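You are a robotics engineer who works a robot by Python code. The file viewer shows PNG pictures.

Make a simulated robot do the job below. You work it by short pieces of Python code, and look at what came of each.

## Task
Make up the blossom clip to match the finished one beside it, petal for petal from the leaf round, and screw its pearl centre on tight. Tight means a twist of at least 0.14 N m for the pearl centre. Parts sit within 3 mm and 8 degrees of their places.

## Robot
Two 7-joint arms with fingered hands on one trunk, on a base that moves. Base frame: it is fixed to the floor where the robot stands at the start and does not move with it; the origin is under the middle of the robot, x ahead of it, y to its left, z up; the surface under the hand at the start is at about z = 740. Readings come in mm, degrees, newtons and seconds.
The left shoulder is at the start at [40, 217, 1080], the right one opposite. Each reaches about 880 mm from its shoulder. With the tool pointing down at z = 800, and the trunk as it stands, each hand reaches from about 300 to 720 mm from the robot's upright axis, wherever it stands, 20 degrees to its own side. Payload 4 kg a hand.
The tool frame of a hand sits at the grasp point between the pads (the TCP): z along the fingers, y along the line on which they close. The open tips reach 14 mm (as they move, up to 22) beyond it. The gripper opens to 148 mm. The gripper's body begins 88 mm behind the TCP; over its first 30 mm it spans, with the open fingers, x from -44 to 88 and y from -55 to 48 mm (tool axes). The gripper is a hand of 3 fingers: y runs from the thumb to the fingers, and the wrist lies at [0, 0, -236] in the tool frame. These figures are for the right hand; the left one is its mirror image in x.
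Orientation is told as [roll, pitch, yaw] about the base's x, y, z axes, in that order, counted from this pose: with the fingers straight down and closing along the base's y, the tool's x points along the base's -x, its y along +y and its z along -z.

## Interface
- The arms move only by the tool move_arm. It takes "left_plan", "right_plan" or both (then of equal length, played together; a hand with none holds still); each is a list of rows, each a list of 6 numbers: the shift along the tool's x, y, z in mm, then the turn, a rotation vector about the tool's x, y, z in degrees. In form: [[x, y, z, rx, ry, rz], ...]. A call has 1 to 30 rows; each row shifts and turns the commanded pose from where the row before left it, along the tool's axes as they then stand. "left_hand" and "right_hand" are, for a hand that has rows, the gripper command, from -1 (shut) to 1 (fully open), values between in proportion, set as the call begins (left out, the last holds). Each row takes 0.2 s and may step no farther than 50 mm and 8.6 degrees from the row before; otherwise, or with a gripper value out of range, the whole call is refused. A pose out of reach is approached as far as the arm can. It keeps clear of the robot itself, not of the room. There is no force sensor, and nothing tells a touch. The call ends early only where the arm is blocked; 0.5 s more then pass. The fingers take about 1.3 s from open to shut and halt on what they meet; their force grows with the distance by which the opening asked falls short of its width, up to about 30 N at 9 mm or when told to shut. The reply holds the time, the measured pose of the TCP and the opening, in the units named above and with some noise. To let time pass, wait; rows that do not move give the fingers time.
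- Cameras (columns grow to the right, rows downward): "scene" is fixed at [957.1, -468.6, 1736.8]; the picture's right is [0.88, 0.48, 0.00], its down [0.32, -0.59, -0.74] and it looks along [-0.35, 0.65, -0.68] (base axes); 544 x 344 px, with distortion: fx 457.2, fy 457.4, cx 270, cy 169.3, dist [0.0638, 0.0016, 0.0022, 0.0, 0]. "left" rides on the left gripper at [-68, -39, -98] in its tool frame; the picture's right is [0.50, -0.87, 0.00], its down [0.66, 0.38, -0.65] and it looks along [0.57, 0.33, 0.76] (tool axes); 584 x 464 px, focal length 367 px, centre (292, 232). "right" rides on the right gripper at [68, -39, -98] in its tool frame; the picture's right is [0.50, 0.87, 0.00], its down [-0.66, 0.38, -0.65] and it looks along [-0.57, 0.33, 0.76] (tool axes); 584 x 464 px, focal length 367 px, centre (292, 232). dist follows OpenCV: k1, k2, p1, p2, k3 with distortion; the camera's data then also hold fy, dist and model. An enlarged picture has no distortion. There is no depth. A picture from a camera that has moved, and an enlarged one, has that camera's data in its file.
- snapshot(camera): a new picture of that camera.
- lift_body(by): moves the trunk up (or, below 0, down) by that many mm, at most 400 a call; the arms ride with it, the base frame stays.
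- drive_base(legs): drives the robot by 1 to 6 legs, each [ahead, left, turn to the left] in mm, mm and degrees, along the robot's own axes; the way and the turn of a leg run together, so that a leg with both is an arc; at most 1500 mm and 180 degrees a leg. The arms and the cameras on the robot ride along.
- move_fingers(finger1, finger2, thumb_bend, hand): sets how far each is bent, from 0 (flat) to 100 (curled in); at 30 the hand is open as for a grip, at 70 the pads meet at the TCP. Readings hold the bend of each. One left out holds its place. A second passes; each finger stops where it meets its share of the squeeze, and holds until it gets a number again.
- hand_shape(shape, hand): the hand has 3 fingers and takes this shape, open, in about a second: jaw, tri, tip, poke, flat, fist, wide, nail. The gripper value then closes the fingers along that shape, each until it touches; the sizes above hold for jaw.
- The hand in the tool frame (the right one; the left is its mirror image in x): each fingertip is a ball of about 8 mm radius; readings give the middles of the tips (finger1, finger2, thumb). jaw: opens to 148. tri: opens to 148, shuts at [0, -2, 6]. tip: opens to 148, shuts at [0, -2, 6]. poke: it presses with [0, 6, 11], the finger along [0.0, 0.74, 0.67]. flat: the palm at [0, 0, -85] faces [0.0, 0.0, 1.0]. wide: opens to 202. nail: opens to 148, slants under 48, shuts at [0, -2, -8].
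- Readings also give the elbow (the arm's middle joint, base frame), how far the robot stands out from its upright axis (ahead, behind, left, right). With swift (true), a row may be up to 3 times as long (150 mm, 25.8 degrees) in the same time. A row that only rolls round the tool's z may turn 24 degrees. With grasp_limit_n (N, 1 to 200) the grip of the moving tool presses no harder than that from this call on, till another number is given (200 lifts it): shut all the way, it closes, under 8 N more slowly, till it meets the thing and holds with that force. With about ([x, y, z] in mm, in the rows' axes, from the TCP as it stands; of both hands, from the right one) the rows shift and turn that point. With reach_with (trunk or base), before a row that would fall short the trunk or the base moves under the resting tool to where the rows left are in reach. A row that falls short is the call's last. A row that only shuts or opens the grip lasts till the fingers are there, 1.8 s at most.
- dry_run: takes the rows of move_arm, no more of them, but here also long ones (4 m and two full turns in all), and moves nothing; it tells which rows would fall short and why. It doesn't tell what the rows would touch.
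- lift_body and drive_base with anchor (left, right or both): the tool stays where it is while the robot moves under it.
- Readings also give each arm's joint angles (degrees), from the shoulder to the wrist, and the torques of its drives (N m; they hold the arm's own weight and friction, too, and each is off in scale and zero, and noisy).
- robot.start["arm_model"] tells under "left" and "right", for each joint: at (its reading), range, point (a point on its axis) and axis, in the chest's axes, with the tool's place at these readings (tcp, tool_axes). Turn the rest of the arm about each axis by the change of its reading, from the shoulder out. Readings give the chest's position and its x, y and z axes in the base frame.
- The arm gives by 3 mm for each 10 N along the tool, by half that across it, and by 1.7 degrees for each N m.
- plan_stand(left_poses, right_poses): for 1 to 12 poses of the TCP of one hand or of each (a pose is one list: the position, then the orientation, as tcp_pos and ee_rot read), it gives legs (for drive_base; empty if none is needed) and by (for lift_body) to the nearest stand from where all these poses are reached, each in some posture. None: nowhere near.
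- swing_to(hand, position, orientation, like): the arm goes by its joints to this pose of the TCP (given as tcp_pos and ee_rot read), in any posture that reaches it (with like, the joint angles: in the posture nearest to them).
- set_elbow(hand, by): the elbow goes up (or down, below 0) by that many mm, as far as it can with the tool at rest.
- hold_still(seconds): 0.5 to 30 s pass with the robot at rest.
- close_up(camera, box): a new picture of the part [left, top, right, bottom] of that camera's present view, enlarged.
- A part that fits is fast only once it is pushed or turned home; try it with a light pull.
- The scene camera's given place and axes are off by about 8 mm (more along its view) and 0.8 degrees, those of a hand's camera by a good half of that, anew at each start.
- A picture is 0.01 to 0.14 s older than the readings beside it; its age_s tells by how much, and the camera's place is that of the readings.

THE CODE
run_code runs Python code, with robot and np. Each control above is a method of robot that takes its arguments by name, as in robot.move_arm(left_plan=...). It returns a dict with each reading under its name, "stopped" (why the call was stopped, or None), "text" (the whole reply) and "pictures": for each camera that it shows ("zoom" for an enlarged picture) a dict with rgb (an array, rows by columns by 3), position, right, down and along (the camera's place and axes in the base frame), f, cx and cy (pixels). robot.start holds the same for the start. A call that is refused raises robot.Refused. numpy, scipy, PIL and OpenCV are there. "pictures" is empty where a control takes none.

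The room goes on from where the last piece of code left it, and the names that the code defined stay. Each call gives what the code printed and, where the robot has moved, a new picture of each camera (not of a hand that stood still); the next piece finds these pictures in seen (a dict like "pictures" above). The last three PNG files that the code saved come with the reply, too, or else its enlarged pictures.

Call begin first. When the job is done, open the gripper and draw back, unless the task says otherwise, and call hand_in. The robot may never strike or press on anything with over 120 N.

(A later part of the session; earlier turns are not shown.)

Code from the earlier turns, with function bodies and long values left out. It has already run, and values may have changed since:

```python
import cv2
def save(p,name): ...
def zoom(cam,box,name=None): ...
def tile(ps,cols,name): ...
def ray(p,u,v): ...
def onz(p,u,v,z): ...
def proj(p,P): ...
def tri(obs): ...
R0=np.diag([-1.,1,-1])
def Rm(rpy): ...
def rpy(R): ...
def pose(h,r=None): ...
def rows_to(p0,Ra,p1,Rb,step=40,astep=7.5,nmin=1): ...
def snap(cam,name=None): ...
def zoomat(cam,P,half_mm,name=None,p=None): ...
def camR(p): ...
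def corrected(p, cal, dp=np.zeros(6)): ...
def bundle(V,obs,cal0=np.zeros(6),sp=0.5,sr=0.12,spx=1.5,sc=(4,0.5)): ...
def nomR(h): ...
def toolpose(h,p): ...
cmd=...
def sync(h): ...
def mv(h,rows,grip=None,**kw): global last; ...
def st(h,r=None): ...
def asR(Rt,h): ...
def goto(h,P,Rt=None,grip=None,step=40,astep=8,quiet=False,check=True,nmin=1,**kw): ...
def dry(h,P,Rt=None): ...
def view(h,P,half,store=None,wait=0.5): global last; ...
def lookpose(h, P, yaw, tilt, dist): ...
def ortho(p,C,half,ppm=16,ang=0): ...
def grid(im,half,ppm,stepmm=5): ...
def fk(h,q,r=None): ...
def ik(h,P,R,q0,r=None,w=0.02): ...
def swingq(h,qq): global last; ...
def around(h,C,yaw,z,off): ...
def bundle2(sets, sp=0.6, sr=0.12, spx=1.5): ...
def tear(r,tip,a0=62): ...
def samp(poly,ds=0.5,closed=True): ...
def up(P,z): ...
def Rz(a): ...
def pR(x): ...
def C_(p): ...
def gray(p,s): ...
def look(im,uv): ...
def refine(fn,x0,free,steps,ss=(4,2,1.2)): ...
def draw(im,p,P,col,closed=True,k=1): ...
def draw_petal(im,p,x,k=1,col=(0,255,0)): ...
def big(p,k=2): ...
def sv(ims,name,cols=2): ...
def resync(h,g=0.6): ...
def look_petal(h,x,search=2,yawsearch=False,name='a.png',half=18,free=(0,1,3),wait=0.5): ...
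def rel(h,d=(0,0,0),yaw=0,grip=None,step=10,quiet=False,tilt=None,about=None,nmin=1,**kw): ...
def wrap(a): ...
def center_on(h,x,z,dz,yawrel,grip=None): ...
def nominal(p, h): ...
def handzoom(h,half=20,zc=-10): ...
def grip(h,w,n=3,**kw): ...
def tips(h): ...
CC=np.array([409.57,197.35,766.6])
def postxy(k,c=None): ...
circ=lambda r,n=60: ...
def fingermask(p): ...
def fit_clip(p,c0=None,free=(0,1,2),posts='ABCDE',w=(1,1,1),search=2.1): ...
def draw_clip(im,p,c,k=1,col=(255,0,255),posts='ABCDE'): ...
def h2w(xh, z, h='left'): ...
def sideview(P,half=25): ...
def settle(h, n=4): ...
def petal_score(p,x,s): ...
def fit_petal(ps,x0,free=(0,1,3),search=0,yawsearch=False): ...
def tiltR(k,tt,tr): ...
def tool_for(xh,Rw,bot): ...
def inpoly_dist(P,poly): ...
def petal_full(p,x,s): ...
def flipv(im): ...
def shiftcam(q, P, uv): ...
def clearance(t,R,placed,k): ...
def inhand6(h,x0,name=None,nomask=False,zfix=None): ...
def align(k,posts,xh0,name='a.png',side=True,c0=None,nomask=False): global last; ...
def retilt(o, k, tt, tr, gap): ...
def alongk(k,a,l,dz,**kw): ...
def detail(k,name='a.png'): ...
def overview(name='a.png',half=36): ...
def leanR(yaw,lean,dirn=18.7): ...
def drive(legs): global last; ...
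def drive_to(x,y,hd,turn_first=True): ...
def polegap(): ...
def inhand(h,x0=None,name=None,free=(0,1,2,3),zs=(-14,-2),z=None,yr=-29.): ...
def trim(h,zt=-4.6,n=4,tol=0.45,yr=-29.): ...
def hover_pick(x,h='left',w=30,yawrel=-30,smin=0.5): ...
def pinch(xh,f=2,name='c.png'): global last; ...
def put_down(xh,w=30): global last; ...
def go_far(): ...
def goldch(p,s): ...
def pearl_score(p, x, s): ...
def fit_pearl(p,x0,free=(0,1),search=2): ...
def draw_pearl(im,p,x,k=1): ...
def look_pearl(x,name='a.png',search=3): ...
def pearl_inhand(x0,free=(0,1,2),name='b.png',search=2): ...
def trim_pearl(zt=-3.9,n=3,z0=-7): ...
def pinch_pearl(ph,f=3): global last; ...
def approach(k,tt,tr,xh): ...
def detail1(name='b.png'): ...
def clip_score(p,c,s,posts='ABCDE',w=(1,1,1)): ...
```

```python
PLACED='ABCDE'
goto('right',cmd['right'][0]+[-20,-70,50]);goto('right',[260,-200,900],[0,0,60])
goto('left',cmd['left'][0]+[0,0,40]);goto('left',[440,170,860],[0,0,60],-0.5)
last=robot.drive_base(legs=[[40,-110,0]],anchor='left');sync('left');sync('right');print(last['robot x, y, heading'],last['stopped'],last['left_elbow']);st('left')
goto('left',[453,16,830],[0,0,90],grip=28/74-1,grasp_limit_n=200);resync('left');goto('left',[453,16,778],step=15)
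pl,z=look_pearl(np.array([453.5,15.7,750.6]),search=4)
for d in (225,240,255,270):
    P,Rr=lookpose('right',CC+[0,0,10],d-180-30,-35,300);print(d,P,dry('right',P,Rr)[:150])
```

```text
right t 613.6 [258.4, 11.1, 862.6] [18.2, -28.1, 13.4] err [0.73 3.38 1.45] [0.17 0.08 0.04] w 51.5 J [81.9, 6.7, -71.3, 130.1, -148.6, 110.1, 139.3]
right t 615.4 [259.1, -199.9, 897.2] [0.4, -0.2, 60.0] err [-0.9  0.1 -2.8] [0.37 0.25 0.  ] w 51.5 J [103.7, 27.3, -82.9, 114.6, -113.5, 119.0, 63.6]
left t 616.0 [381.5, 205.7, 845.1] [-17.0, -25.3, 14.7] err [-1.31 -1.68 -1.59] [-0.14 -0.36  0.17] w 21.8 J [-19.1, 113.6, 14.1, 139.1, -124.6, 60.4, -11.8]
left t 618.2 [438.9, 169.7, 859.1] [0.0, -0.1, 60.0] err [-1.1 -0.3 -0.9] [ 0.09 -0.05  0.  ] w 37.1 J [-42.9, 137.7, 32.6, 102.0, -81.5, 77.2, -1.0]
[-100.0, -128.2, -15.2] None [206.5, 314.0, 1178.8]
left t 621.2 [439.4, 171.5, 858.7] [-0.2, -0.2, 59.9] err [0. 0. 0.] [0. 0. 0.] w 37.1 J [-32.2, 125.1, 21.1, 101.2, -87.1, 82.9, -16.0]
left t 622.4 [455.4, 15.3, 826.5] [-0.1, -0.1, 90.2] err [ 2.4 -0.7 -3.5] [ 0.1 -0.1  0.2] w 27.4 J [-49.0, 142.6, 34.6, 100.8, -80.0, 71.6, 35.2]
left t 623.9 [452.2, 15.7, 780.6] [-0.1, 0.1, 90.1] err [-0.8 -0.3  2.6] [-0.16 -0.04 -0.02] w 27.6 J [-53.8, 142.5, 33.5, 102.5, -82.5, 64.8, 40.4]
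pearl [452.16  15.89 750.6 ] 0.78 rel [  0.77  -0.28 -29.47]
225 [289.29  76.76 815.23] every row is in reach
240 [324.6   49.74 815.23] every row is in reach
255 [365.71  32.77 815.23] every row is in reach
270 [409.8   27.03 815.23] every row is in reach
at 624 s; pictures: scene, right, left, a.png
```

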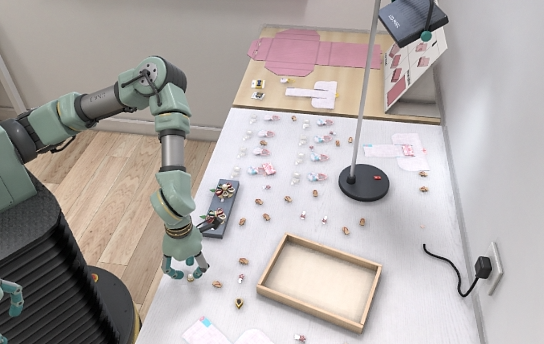

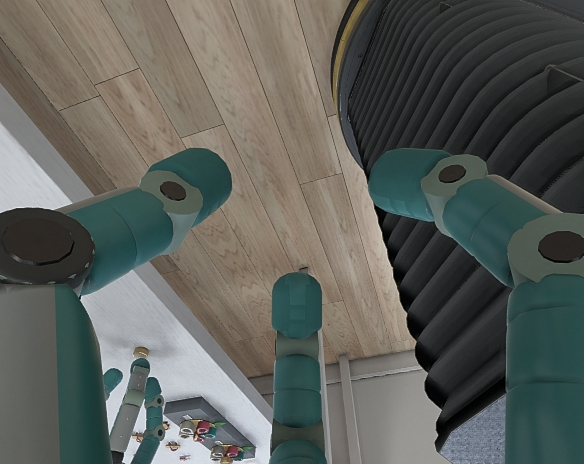

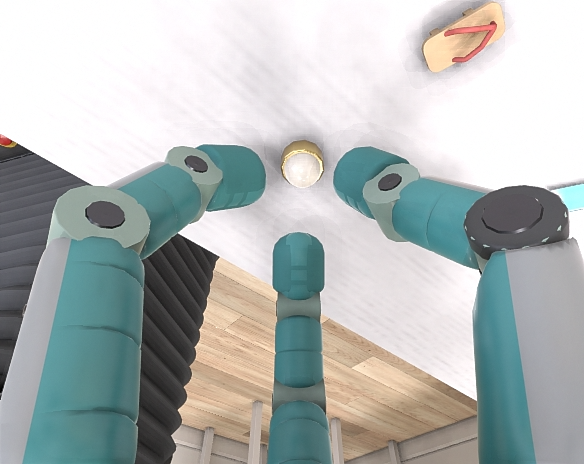

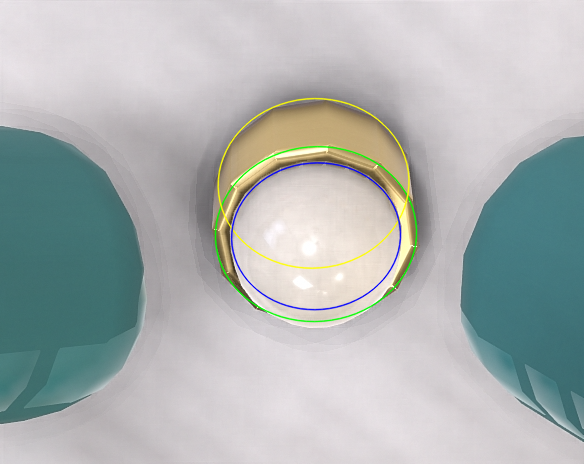

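```python
rel('left',pl+[0,0,7.5]-z['tool'][0]);ph=trim_pearl(zt=-4.1,n=4);st('left');ph=pinch_pearl(ph,4)
```

```text
left t 625.3 [452.0, 15.4, 760.1] [0.0, 0.1, 90.1] err [-1.77 -0.32  4.07] [-0.16  0.06 -0.02] w 27.6 J [-56.3, 142.7, 33.0, 102.6, -83.5, 62.1, 42.4]
pearl in hand [-0.83 -1.11 -8.95] 0.73 w 27.6
pearl in hand [-0.5  -0.38 -4.86] 0.72 w 27.6
pearl in hand [ 0.64  0.42 -4.87] 0.73 w 27.7
pearl in hand [ 0.59  0.49 -4.88] 0.72 w 27.7
left t 626.8 [453.0, 14.8, 755.5] [-0.1, 0.1, 90.1] err [-2.15 -0.23  5.21] [-0.16 -0.04 -0.02] w 27.7 J [-56.9, 143.1, 33.1, 102.2, -83.6, 61.5, 42.7]
tips r [15.33 14.49 12.6 ] z [5.6 4.8 5.3] w 14.1 bend [66.0, 67.0, 67.0]
pearl in hand [ 0.46  2.39 -4.75] 0.3 w 14.1
pearl in hand [ 0.7   2.23 -4.69] 0.26 w 14.1
pearl in hand [ 1.09  2.02 -4.27] 0.26 w 14.2
tips r [15.82 15.5  12.6 ] z [6.  4.3 5.3] w 14.2 bend [66.0, 67.0, 67.0]
at 632 s; pictures: scene, left, b.png, c.png
```

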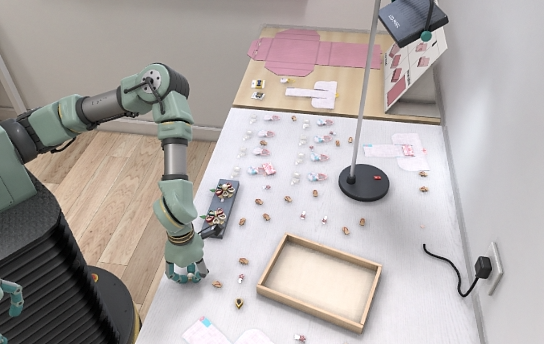

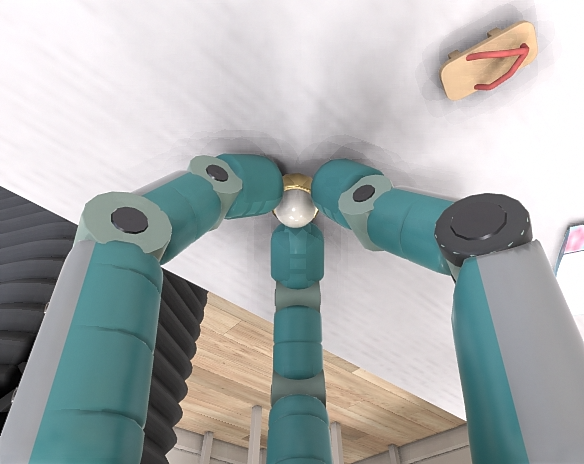

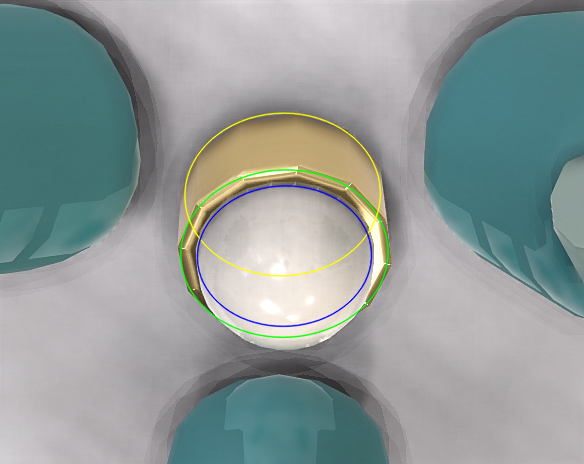

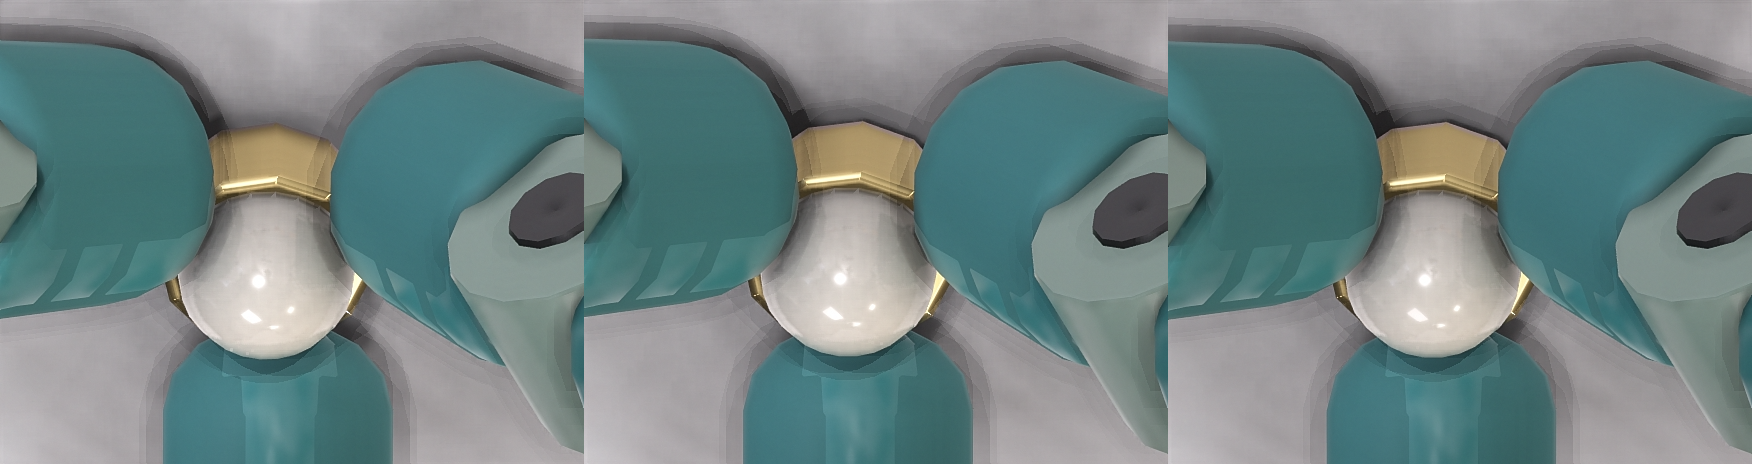

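```python
def resync_avg(h,n=3):
    es=[]
    for i in range(n):
        rel(h,[0,0,4*(-1)**i],quiet=True);es.append(pose(h)[0]-cmd[h][0])
    cmd[h][0]=cmd[h][0]+np.mean(es,0)
rel('left',[0,0,70],step=12);resync_avg('left')
goto('left',[425,150,835],[0,0,160],step=20);goto('left',[CC[0],CC[1],830],[0,0,225],step=20);resync_avg('left')
goto('left',[CC[0],CC[1],806],[0,0,225],step=8)
P,Rr=lookpose('right',CC+[0,0,10],255-180-30,-36,300)
goto('right',P+[-10,-70,50],Rr,-0.3);goto('right',P,Rr,step=15)
ph,zh=pearl_inhand(ph,search=1.5)
def pearl_align(ph,name='a.png'):
    global last
    last=robot.hold_still(seconds=0.5)
    zh=handzoom('left');q=nominal(zh,'left');ph,s=fit_pearl(q,ph,free=(0,1),search=1)
    p=snap('left');p['h']='left';z=zoomat('left',CC,40,p=p);z['h']='left';q2=C_(z)
    c,s2=fit_clip(q2,posts='ABCDE',free=(0,1),search=2.8);t,R=toolpose('left',z);pw=t+R@R0.T@ph[:3]
    print('in hand',ph,round(s,2),'clip',c,round(s2,2),'screw-pearl',c[:2]-pw[:2],'cup bottom z',round(pw[2]-10.2,1))
    im=z['rgb'].copy();draw_clip(im,q2,c);draw_pearl(im,q2,pw)
    qr=sideview(CC+[0,0,13],18);b=flipv(qr['rgb']);b=(255*(b/255.)**0.7).astype(np.uint8)
    sv([im,b],name);return ph,c[:2]-pw[:2],qr
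ph,d,qr=pearl_align(np.r_[ph[:2],-4.6])
```

```text
left t 634.0 [454.4, 14.0, 828.6] [0.0, 0.1, 90.2] err [-0.75 -1.03  3.31] [-0.16  0.06  0.08] w 14.2 J [-48.8, 142.7, 34.5, 100.9, -79.8, 71.2, 35.3]
left t 638.2 [424.8, 152.5, 833.8] [0.0, -0.3, 159.8] err [-0.2  2.5 -1.2] [ 0.1   0.28 -0.2 ] w 13.6 J [-33.8, 126.9, 19.4, 106.5, -85.7, 76.1, 91.4]
left t 640.4 [408.2, 198.4, 828.0] [0.0, -0.1, -134.9] err [-1.37  1.05 -2.  ] [-0.07  0.07  0.1 ] w 13.6 J [-26.0, 121.6, 11.0, 107.7, -88.4, 77.2, 151.4]
left t 643.4 [410.7, 195.7, 805.6] [-0.1, -0.1, -135.1] err [ 1.13 -1.65 -0.4 ] [ 0.    0.14 -0.1 ] w 14.1 J [-30.4, 120.5, 12.7, 108.1, -90.4, 74.5, 154.0]
right t 645.6 [354.2, -39.2, 858.2] [19.8, -30.6, 39.6] err [-1.34 -1.35 -4.05] [-0.11 -0.09  0.03] w 51.6 J [79.6, 1.0, -69.4, 99.3, -127.5, 90.3, 97.9]
right t 647.4 [364.6, 31.3, 810.1] [19.8, -30.6, 39.6] err [-0.94 -0.85 -2.15] [-0.11 -0.09  0.03] w 51.6 J [75.5, -8.8, -74.0, 88.9, -132.2, 84.8, 98.4]
pearl in hand [ 1.95  1.51 -3.29] 0.24 w 14.5
in hand [ 1.11  1.92 -4.6 ] 0.22 clip [410.24 196.56 766.6   18.5 ] 0.63 screw-pearl [-0.98  2.42] cup bottom z 791.4
at 648 s; pictures: scene, right, left, b.png, a.png
```

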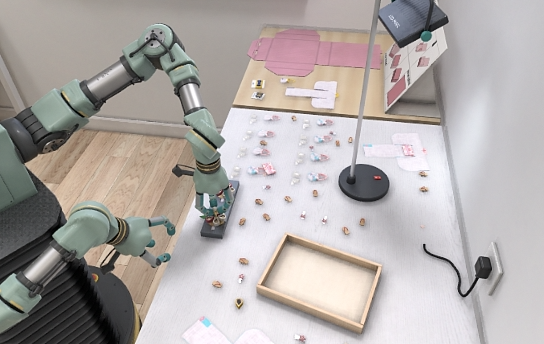

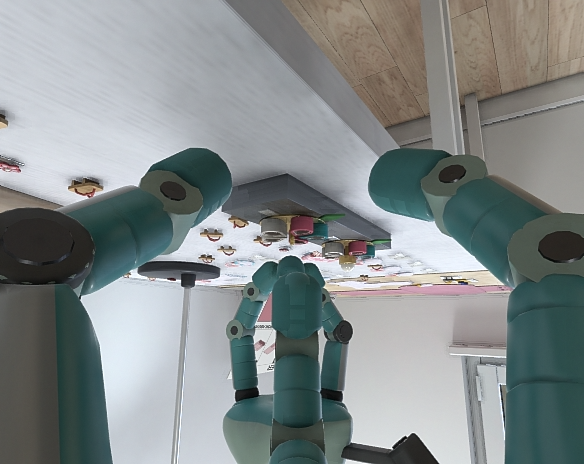

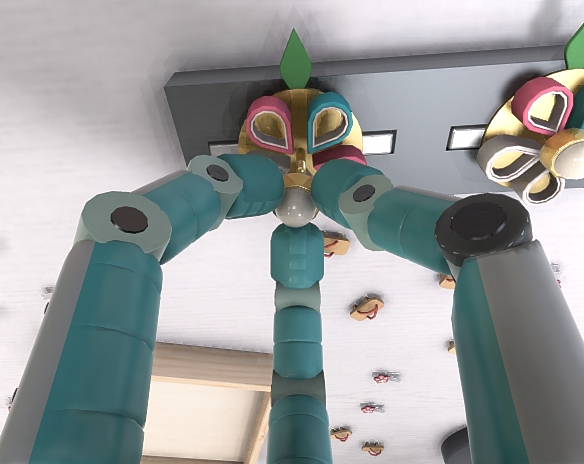

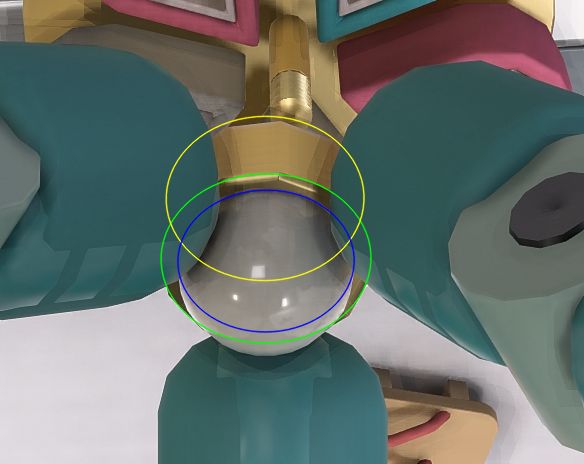

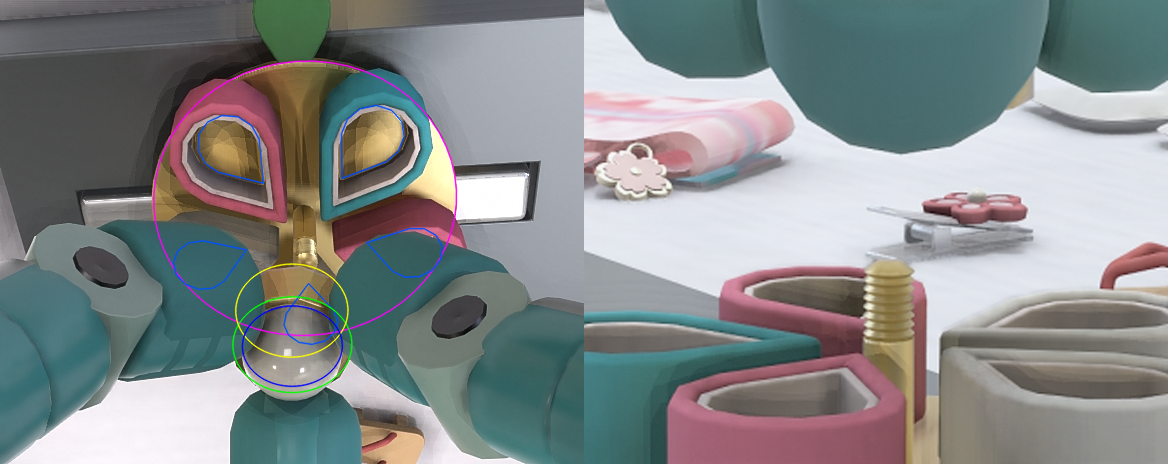

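```python
PHT=np.array([-0.8,2.1,14.8])  # cup's bottom centre in tool axes
rel('left',[d[0],d[1],0],quiet=True)
rel('left',[0,0,0],-60,about=PHT)
rel('left',[0,0,-9],step=3)
ph,d,qr=pearl_align(ph);zh=handzoom('left',16,-9);save(zh,'b.png')
```

```text
left t 651.0 [412.5, 199.3, 805.4] [0.0, -0.3, 165.1] err [ 1.68 -0.24 -0.6 ] [0.08 0.29 0.1 ] w 14.2 J [-30.4, 120.4, 12.7, 107.6, -90.3, 74.8, 93.4]
left t 652.1 [412.4, 199.5, 796.6] [-0.1, -0.2, 165.2] err [ 1.58 -0.04 -0.4 ] [0.15 0.17 0.2 ] w 13.9 J [-31.7, 120.2, 12.8, 107.6, -90.7, 73.6, 94.3]
in hand [ 1.44  1.97 -4.6 ] 0.2 clip [409.38 194.46 766.6   18.5 ] 0.52 screw-pearl [-0.29 -2.96] cup bottom z 782.4
at 653 s; pictures: scene, left, a.png, b.png
```

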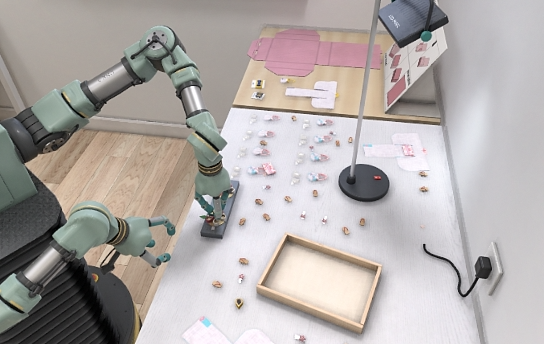

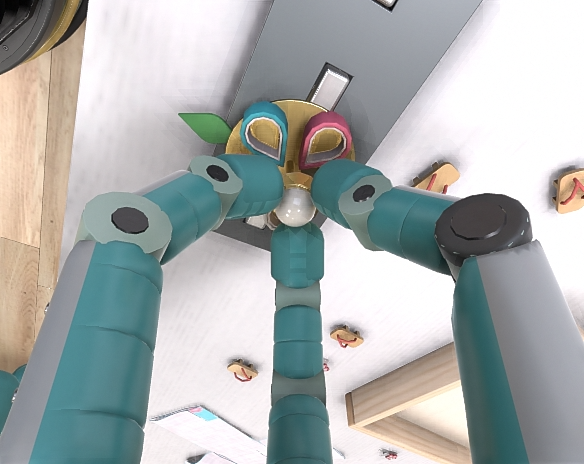

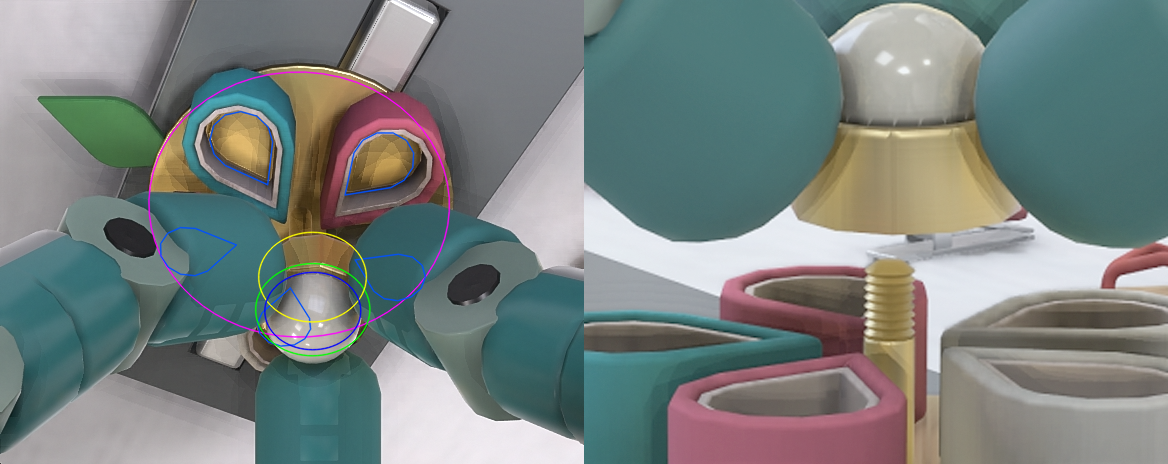

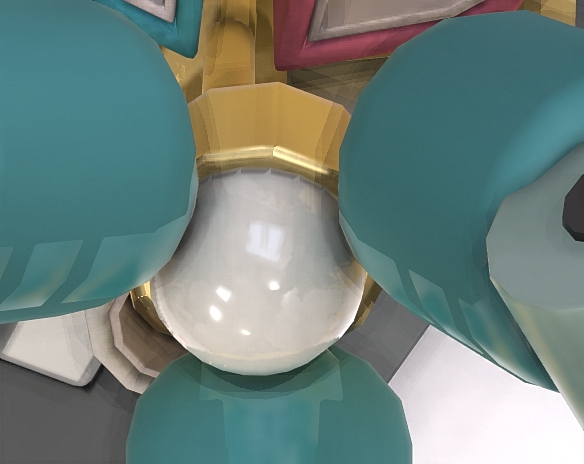

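```python
def pviews(name='a.png'):
    global last
    last=robot.hold_still(seconds=0.5)
    zh=handzoom('left',20,-14);qr=sideview(CC+[0,0,14],18);b=flipv(qr['rgb']);b=(255*(b/255.)**0.7).astype(np.uint8)
    a=zh['rgb'].copy();q=nominal(zh,'left')
    # plumb line under the held pearl
    draw(a,q,np.array([[ph[0],ph[1],ph[2]-18],[ph[0],ph[1],ph[2]-40]]),(255,0,0),closed=False)
    sv([cv2.resize(i,None,fx=1.3,fy=1.3,interpolation=cv2.INTER_CUBIC) for i in (a,b)],name);return qr
ph=np.array([1.1,2.0,-4.6])
rel('left',[-1.7,-1.2,-1.5],step=1);qr=pviews()
```

```text
left t 653.3 [411.4, 199.2, 795.5] [-0.1, -0.2, 165.2] err [ 2.28  0.86 -0.  ] [0.15 0.17 0.2 ] w 13.9 J [-31.8, 120.2, 12.8, 107.9, -90.9, 73.4, 94.7]
at 654 s; pictures: scene, a.png
```

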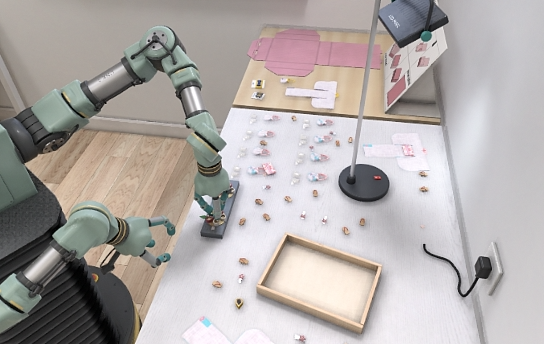

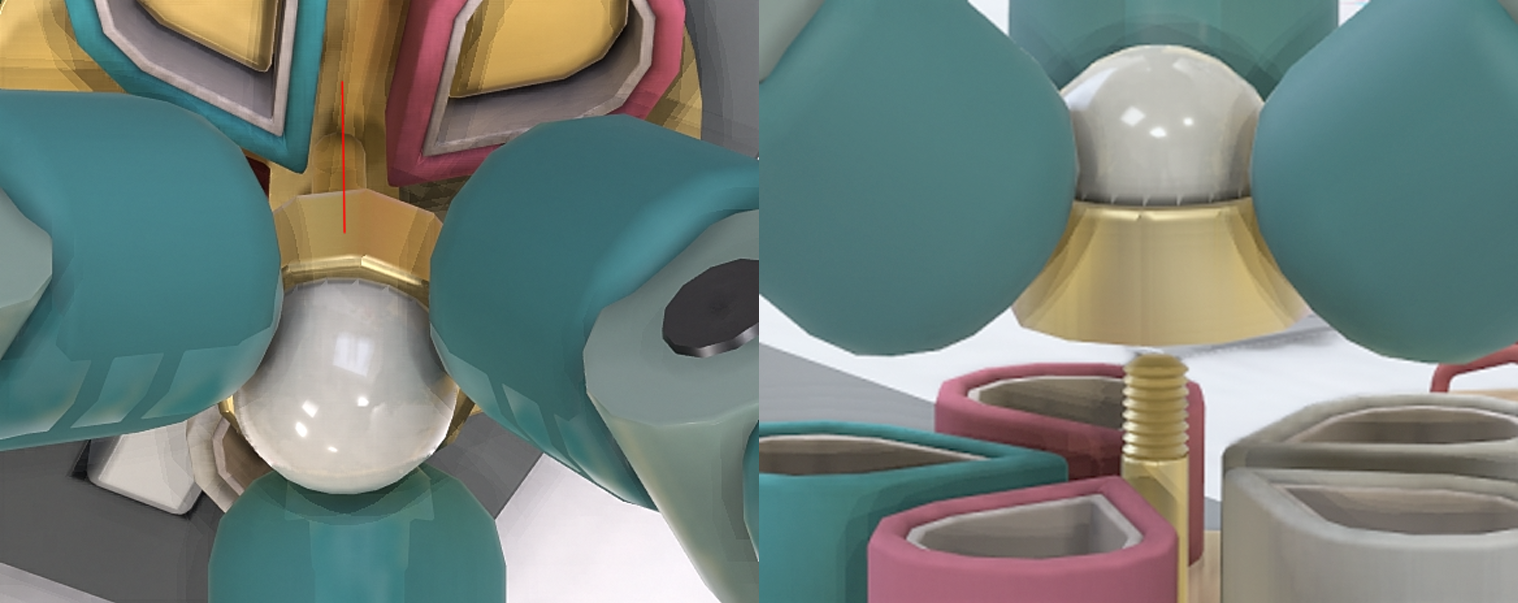

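```python
import inspect
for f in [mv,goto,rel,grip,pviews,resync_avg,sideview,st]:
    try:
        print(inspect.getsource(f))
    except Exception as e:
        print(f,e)
print(st('left'))
print(cmd['left'])
pviews('p0')
```

```text
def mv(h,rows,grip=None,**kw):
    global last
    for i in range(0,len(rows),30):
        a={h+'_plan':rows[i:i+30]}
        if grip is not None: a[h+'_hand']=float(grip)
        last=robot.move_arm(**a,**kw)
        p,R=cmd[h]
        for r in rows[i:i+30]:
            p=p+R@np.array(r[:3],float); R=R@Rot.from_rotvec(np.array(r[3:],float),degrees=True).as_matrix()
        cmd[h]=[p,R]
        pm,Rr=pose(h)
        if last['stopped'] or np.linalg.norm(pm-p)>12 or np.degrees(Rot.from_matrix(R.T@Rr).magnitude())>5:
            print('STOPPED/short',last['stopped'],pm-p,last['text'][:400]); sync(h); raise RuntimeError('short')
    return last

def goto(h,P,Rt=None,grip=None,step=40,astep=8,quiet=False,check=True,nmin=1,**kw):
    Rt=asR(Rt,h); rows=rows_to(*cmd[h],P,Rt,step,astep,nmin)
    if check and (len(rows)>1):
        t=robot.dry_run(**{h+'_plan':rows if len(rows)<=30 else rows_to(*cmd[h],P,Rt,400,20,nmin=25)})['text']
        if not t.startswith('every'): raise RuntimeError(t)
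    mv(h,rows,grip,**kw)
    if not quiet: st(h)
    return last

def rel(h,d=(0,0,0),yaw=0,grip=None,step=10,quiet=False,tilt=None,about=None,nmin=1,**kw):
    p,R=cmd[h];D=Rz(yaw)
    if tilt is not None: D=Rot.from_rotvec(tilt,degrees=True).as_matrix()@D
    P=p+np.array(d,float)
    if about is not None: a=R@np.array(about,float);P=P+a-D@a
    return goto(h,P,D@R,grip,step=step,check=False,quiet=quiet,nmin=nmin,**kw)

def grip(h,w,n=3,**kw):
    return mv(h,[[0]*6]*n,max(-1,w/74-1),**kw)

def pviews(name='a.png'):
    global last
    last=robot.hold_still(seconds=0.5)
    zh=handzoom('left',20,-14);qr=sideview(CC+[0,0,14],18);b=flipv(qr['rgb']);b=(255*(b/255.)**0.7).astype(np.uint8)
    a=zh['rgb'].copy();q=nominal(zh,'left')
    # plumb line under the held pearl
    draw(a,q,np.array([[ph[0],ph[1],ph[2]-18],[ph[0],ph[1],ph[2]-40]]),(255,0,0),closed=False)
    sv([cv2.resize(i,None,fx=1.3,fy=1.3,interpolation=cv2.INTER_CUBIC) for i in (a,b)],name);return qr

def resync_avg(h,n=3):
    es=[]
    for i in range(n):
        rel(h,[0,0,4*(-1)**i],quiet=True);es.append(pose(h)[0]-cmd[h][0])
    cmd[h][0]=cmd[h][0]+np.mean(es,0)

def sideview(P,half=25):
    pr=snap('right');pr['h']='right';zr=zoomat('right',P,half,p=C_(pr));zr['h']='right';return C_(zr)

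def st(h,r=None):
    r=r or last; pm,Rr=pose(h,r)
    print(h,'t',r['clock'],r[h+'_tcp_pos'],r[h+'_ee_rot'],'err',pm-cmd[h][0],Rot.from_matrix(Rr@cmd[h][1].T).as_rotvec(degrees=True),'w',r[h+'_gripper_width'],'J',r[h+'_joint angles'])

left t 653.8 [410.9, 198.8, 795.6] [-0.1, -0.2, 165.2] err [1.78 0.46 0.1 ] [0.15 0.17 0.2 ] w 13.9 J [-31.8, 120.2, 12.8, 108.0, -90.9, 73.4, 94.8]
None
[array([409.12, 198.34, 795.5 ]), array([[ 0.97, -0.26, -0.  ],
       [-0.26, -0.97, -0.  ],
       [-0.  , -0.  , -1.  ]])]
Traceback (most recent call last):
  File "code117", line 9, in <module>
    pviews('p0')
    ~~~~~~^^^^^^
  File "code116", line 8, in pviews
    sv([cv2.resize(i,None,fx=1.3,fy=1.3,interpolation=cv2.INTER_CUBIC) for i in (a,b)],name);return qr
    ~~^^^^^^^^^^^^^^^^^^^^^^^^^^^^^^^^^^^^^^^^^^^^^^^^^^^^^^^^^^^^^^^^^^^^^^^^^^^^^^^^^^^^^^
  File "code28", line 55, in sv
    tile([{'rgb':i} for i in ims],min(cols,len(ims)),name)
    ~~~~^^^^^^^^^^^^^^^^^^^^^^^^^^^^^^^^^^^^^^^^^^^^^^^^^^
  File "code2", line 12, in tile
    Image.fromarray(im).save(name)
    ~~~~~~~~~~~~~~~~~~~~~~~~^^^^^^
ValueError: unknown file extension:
at 654 s; pictures: scene, 1281_zoom.png, 1283_zoom.png
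```

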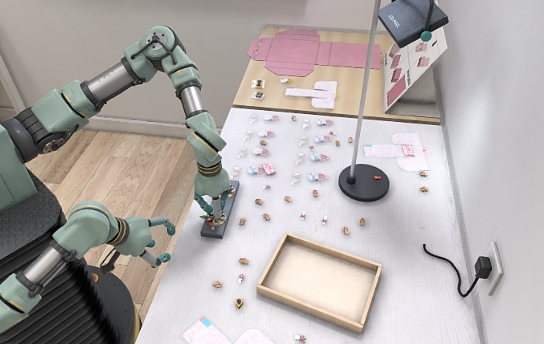

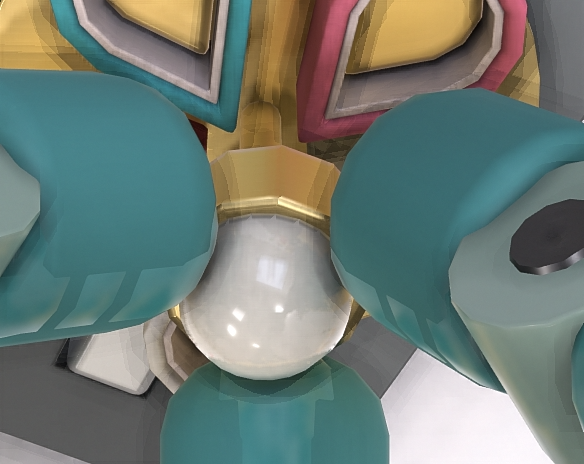

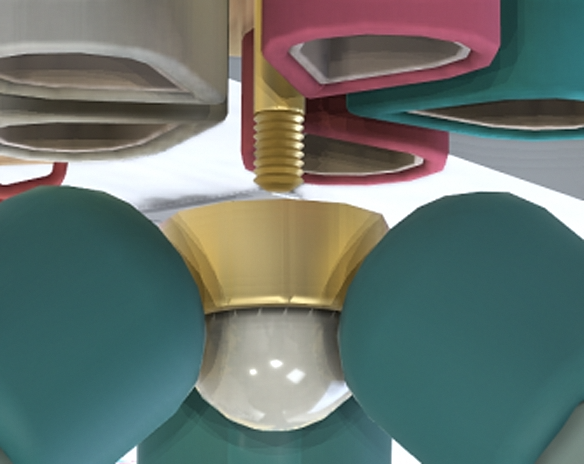

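```python
rel('left',[-0.2,0,-2.0],step=1)
q=pviews('a.png')
print(last['text'])
```

```text
left t 655.4 [410.1, 199.0, 794.0] [-0.1, -0.2, 165.2] err [1.18 0.66 0.5 ] [0.15 0.17 0.2 ] w 13.9 J [-31.8, 120.0, 12.7, 108.1, -91.0, 73.2, 94.9]
clock: 655.9
left_tcp_pos: [410.1, 199.0, 794.0]
left_ee_rot: [-0.1, -0.2, 165.2]
left_gripper_width: 13.9
left_shape: jaw
left_bend: [66.0, 67.0, 67.0]
left_fingertips: [[-12.8, 6.8, 5.8], [11.8, 8.0, 6.6], [-0.1, -13.0, 6.3]]
left_joint angles: [-31.8, 120.0, 12.7, 108.1, -91.0, 73.2, 94.9]
left_joint torques: [8.9, 16.28, 5.63, -1.19, 0.08, -0.17, -0.05]
left_elbow: [200.2, 337.3, 1156.8]
right_tcp_pos: [364.7, 31.3, 810.2]
right_ee_rot: [19.7, -30.6, 39.6]
right_gripper_width: 51.6
right_shape: jaw
right_bend: [56.0, 56.0, 56.0]
right_fingertips: [[29.0, 17.0, 6.3], [-30.1, 16.5, 6.2], [-0.1, -33.8, 6.1]]
right_joint angles: [75.5, -8.7, -73.9, 88.9, -132.2, 84.8, 98.4]
right_joint torques: [16.58, -5.28, 7.49, 1.48, -0.2, -0.34, -0.04]
right_elbow: [238.3, -361.8, 928.9]
trunk travel left (down, up): [-178.0, 327.0]
robot x, y, heading: [-100.0, -128.1, -15.2]
stands out: [474.0, 276.0, 610.0, 277.0]
chest position: [-94.9, -129.0, 1009.4]
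chest axes: [[0.9654, -0.2607, -0.004], [0.2607, 0.9654, -0.0026], [0.0046, 0.0015, 1.0]]
at 656 s; pictures: scene, a.png
```

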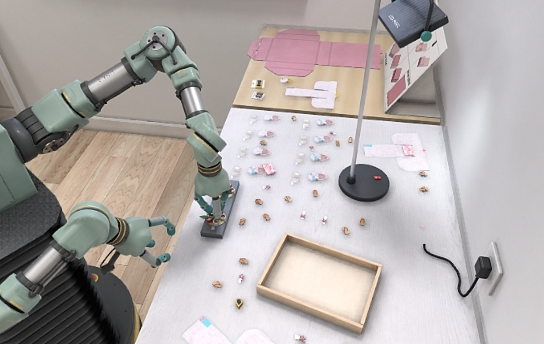

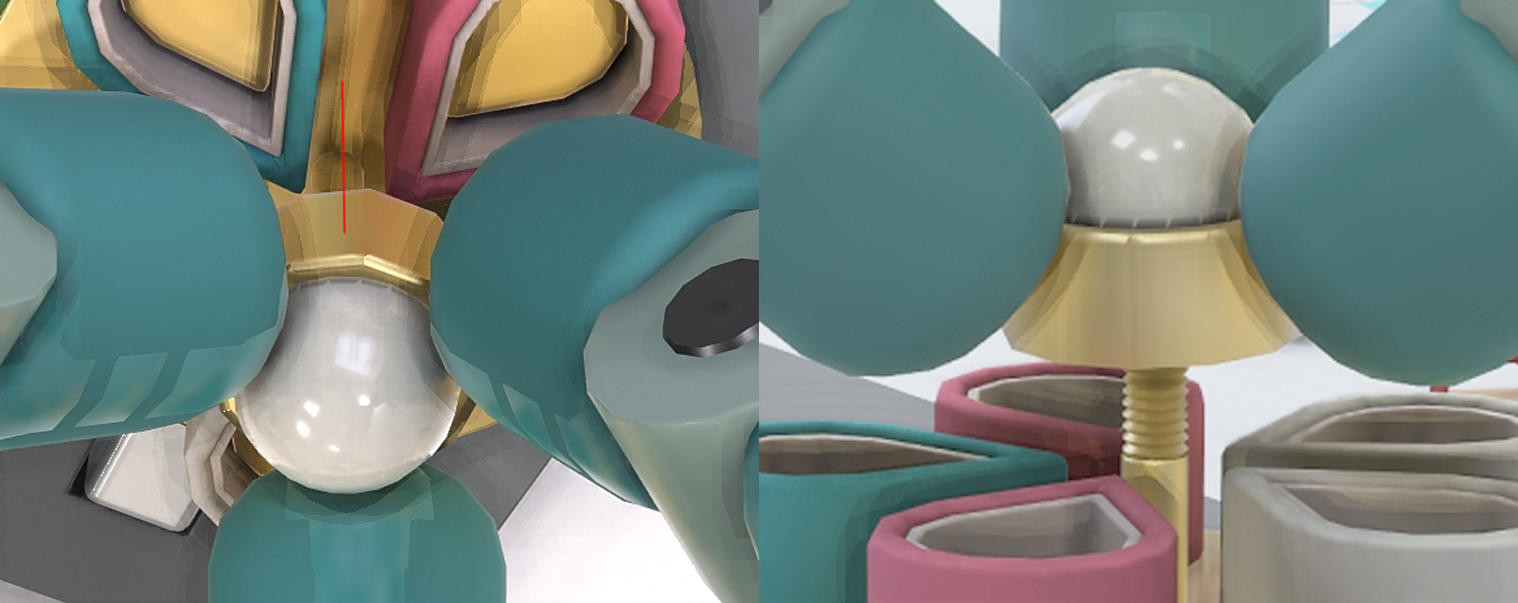

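```python
def tq(n=4,h='left'):
    global last
    T=[];P=[]
    for i in range(n):
        last=robot.hold_still(seconds=0.5);T.append(last[h+'_joint torques']);P.append(last[h+'_tcp_pos'])
    return np.round(np.mean(T,0),3),np.round(np.mean(P,0),2)
def side(half=18):
    qr=sideview(CC+[0,0,14],half);b=flipv(qr['rgb']);return (255*(b/255.)**0.7).astype(np.uint8)
ims=[]
print(tq());ims.append(side())
for i in range(3):
    rel('left',[0,0,-1.0],step=1);print(tq());ims.append(side())
sv(ims,'a.png',cols=2)
```

```text
(array([ 8.84, 15.93,  5.67, -1.14,  0.08, -0.2 , -0.04]), array([410.1, 199. , 794. ]))
left t 658.5 [411.1, 199.3, 791.9] [-0.1, -0.2, 165.2] err [ 2.18  0.96 -0.6 ] [0.15 0.17 0.2 ] w 13.9 J [-32.1, 120.0, 12.7, 108.2, -91.1, 73.0, 95.2]
(array([ 8.89, 16.1 ,  5.58, -1.19,  0.08, -0.21, -0.04]), array([411.48, 199.4 , 791.95]))
left t 661.1 [410.5, 200.1, 791.6] [-0.1, -0.2, 165.2] err [1.58 1.76 0.1 ] [0.15 0.17 0.2 ] w 13.3 J [-32.1, 119.9, 12.6, 108.3, -91.3, 72.8, 95.3]
(array([ 8.82, 16.12,  5.5 , -1.32,  0.06, -0.19, -0.07]), array([410.65, 200.05, 791.62]))
left t 663.6 [409.5, 198.5, 790.1] [-0.1, -0.2, 165.2] err [ 0.58  0.16 -0.4 ] [0.15 0.17 0.2 ] w 13.5 J [-32.4, 119.9, 12.7, 108.4, -91.3, 72.5, 95.5]
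(array([ 8.45, 15.58,  5.18, -1.08,  0.16, -0.15, -0.05]), array([409.4, 198.4, 790.2]))
at 666 s; pictures: scene, left, a.png
```

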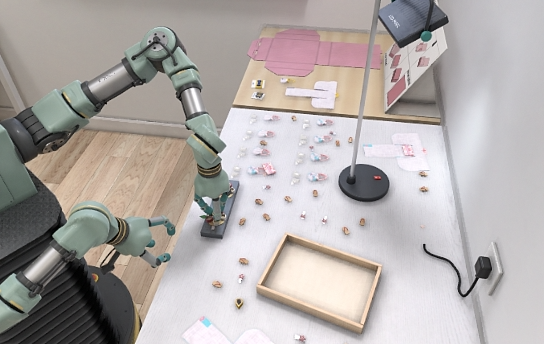

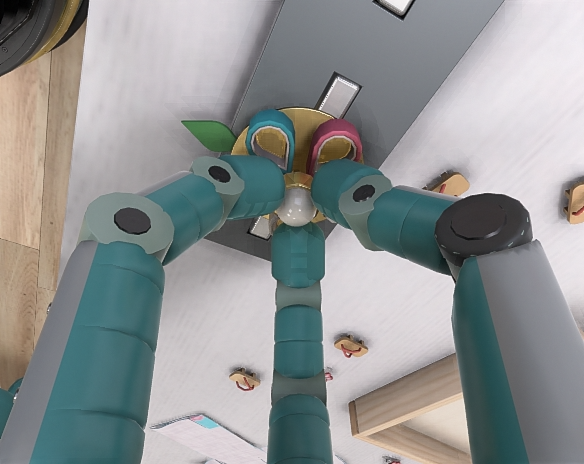

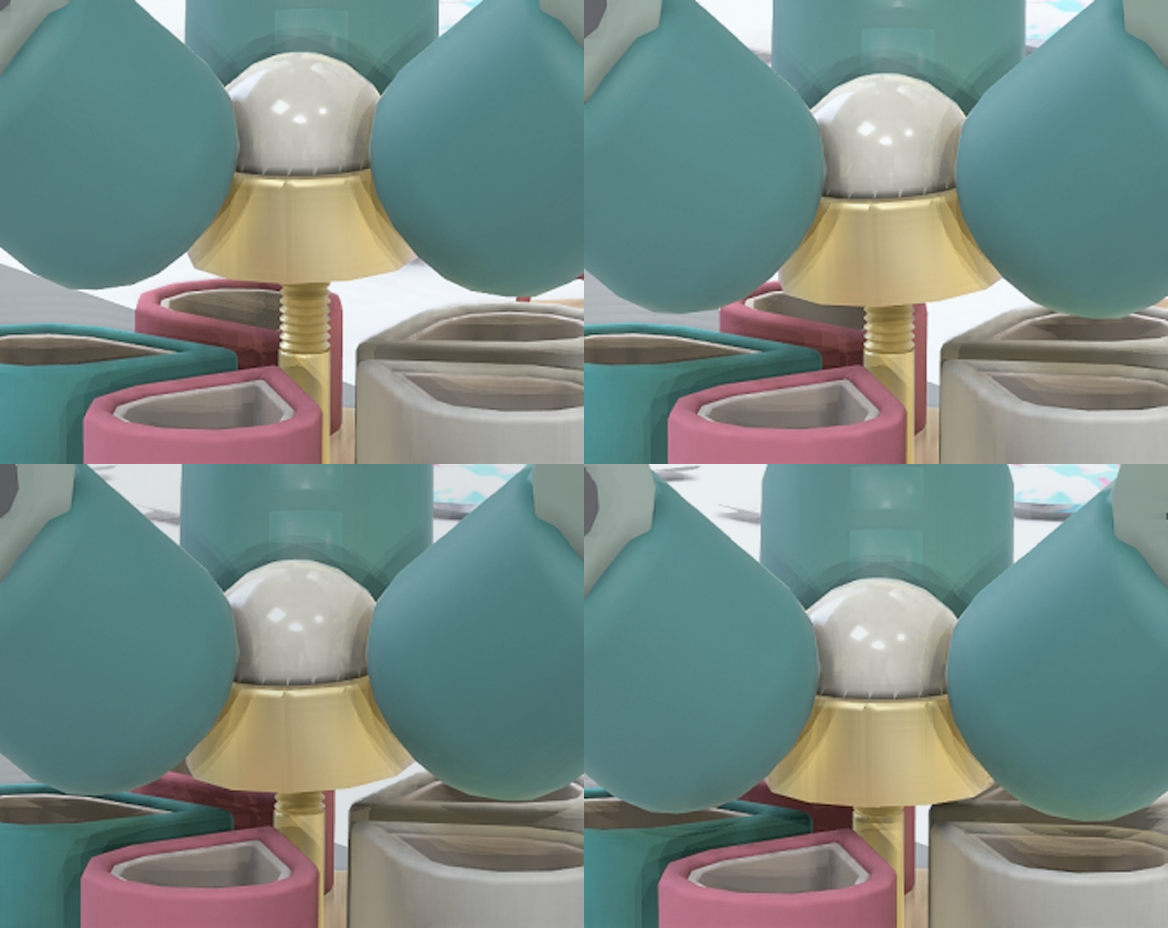

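```python
ims=[side()]
rel('left',[0,0,-0.7],step=1);print(tq());ims.append(side())
print(last['left_fingertips'],cmd['left'][0])
sv(ims,'a.png',cols=2)
```

```text
left t 665.9 [409.4, 198.4, 790.0] [-0.1, -0.3, 165.2] err [0.48 0.06 0.2 ] [0.17 0.26 0.2 ] w 13.5 J [-32.4, 119.9, 12.7, 108.3, -91.3, 72.5, 95.5]
(array([ 8.26, 15.69,  5.22, -1.15,  0.04, -0.29, -0.06]), array([409.72, 198.45, 789.95]))
[[-12.7, 6.9, 4.9], [11.7, 7.2, 3.8], [0.1, -13.6, 5.6]] [408.92 198.34 789.8 ]
at 668 s; pictures: scene, a.png
```

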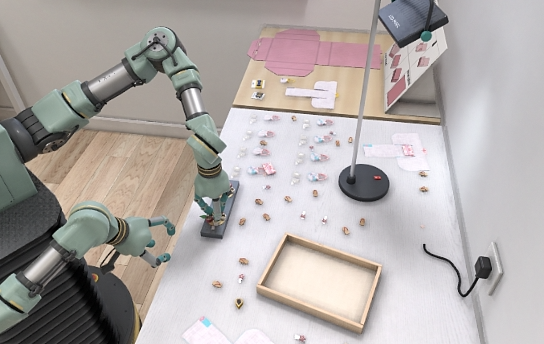

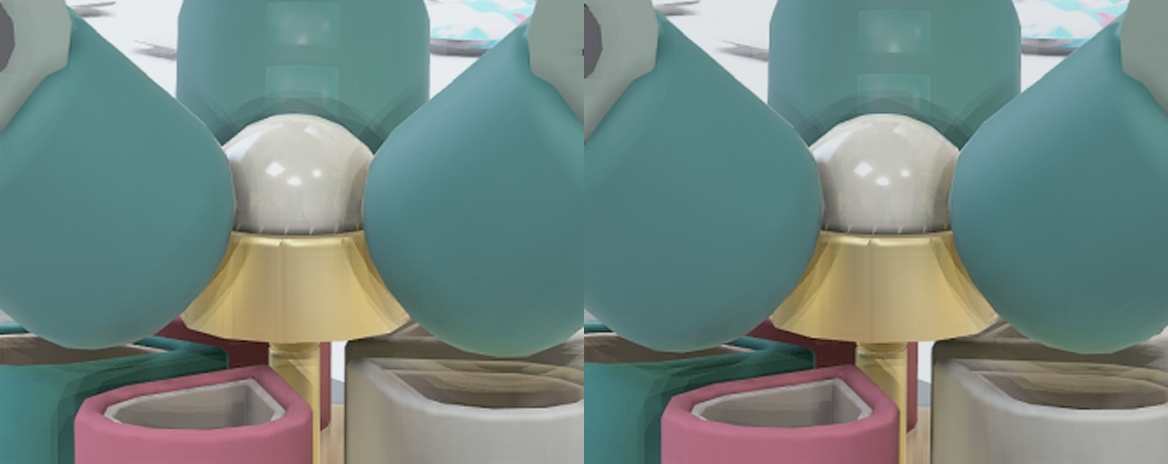

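```python
print(PHT)
rel('left',[0,0,-0.5],step=1,quiet=True)
ims=[side()]
def turn(a,dz=0,about=None,show=True,nmin=1,**kw):
    rel('left',[0,0,dz],yaw=a,about=PHT if about is None else about,quiet=True,nmin=nmin,**kw)
    if show:
        print(last['clock'],last['left_tcp_pos'],last['left_ee_rot'],'cmd',np.round(cmd['left'][0],1),round(rpy(cmd['left'][1])[2],1),'w',last['left_gripper_width'],'T',last['left_joint torques'],'J7',last['left_joint angles'][6],last['left_fingertips'])
for i in range(3):
    turn(-20,-0.05);ims.append(side())
sv(ims,'a.png',cols=2)
```

```text
[-0.8  2.1 14.8]
669.3 [411.2, 197.9, 789.2] [-0.3, -0.3, 145.0] cmd [409.5 197.8 789.3] 145.0 w 13.7 T [8.02, 14.81, 5.06, -1.31, 0.2, -0.47, -0.12] J7 76.0 [[-12.7, 6.9, 4.9], [11.7, 7.2, 3.8], [0.1, -13.6, 5.6]]
670.4 [411.7, 197.9, 789.3] [0.1, -0.3, 124.8] cmd [409.8 197.1 789.2] 125.0 w 13.3 T [7.98, 15.74, 5.18, -1.34, 0.03, -0.37, -0.1] J7 55.3 [[-12.7, 6.9, 4.9], [12.8, 6.4, 4.9], [0.1, -13.6, 5.6]]
671.4 [411.4, 197.5, 789.2] [-0.2, 0.0, 104.9] cmd [409.8 196.3 789.2] 105.0 w 13.4 T [8.54, 14.89, 4.93, -0.87, 0.02, -0.5, -0.08] J7 35.9 [[-12.7, 6.9, 4.9], [12.8, 6.4, 4.9], [0.1, -13.6, 5.6]]
at 671 s; pictures: scene, left, a.png
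```

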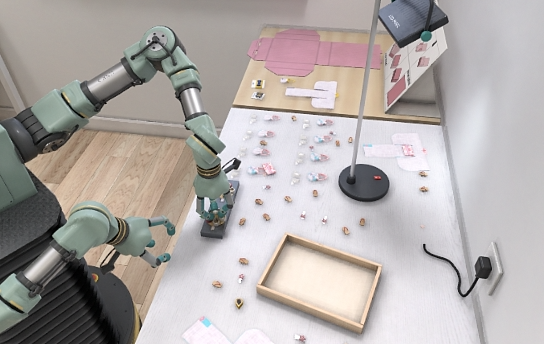

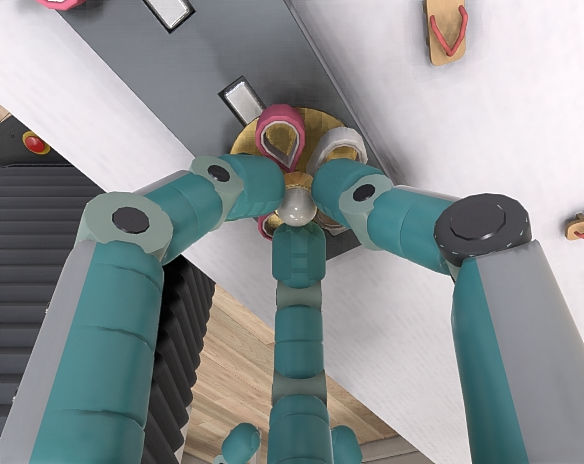

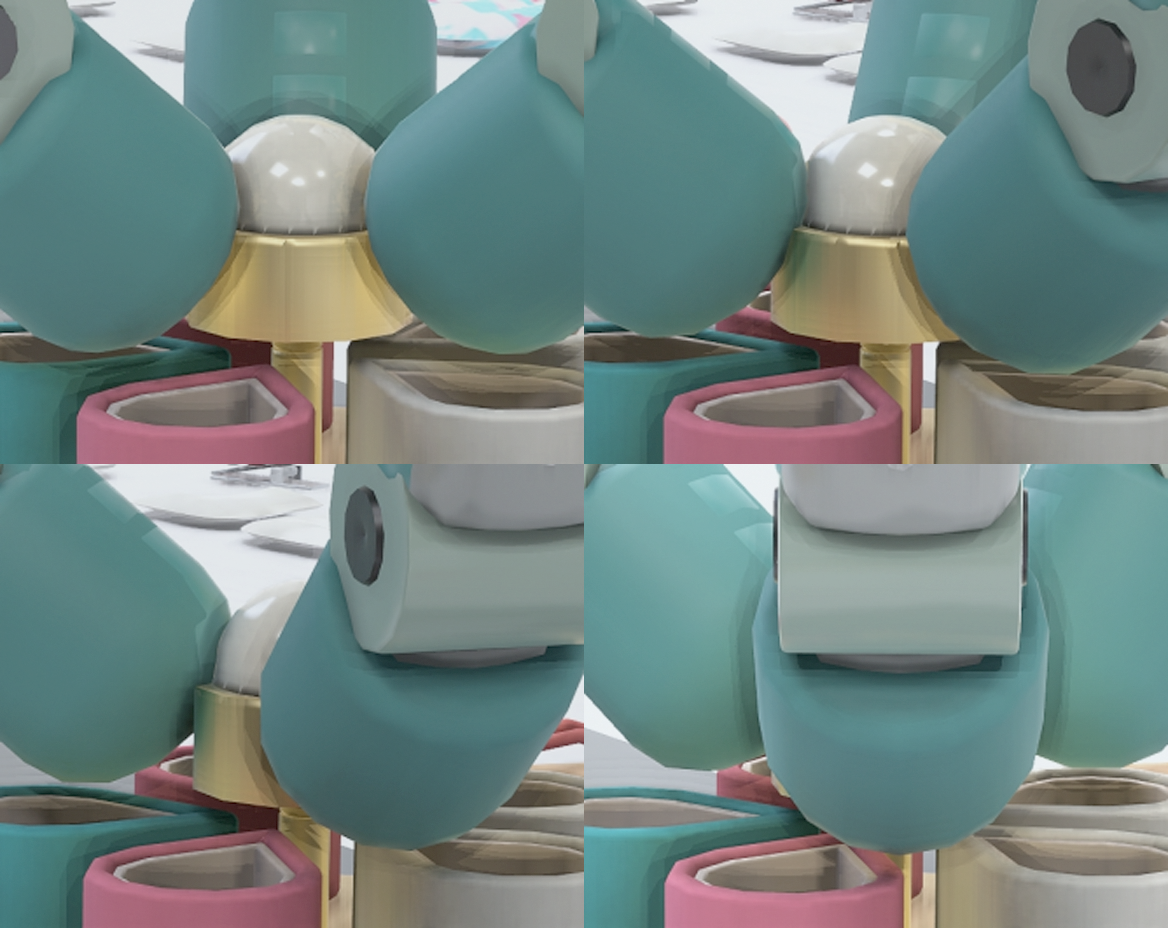

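```python
ims=[]
for i in range(3):
    turn(-20,-0.05)
    if i>0: ims.append(side())
sv(ims,'a.png',cols=2)
```

```text
672.4 [411.1, 197.2, 789.6] [0.2, 0.1, 84.9] cmd [409.6 195.5 789.1] 85.0 w 13.3 T [8.07, 15.97, 5.46, -1.26, 0.08, -0.48, -0.07] J7 15.4 [[-12.7, 6.9, 4.9], [12.8, 6.4, 4.9], [0.4, -13.0, 5.8]]
673.5 [410.9, 195.7, 790.0] [0.3, 0.1, 64.7] cmd [409.2 194.9 789.1] 65.0 w 13.3 T [8.66, 16.36, 5.68, -1.35, 0.21, -0.26, -0.12] J7 -4.6 [[-12.7, 6.9, 4.9], [12.8, 6.4, 4.9], [0.4, -13.0, 5.8]]
674.4 [410.5, 195.3, 789.7] [0.2, -0.1, 44.7] cmd [408.5 194.5 789. ] 45.0 w 13.6 T [8.24, 15.74, 5.28, -1.6, 0.08, -0.41, -0.12] J7 -24.3 [[-12.7, 6.9, 4.9], [12.0, 7.3, 5.0], [0.4, -13.0, 5.8]]
at 674 s; pictures: scene, left, a.png
```

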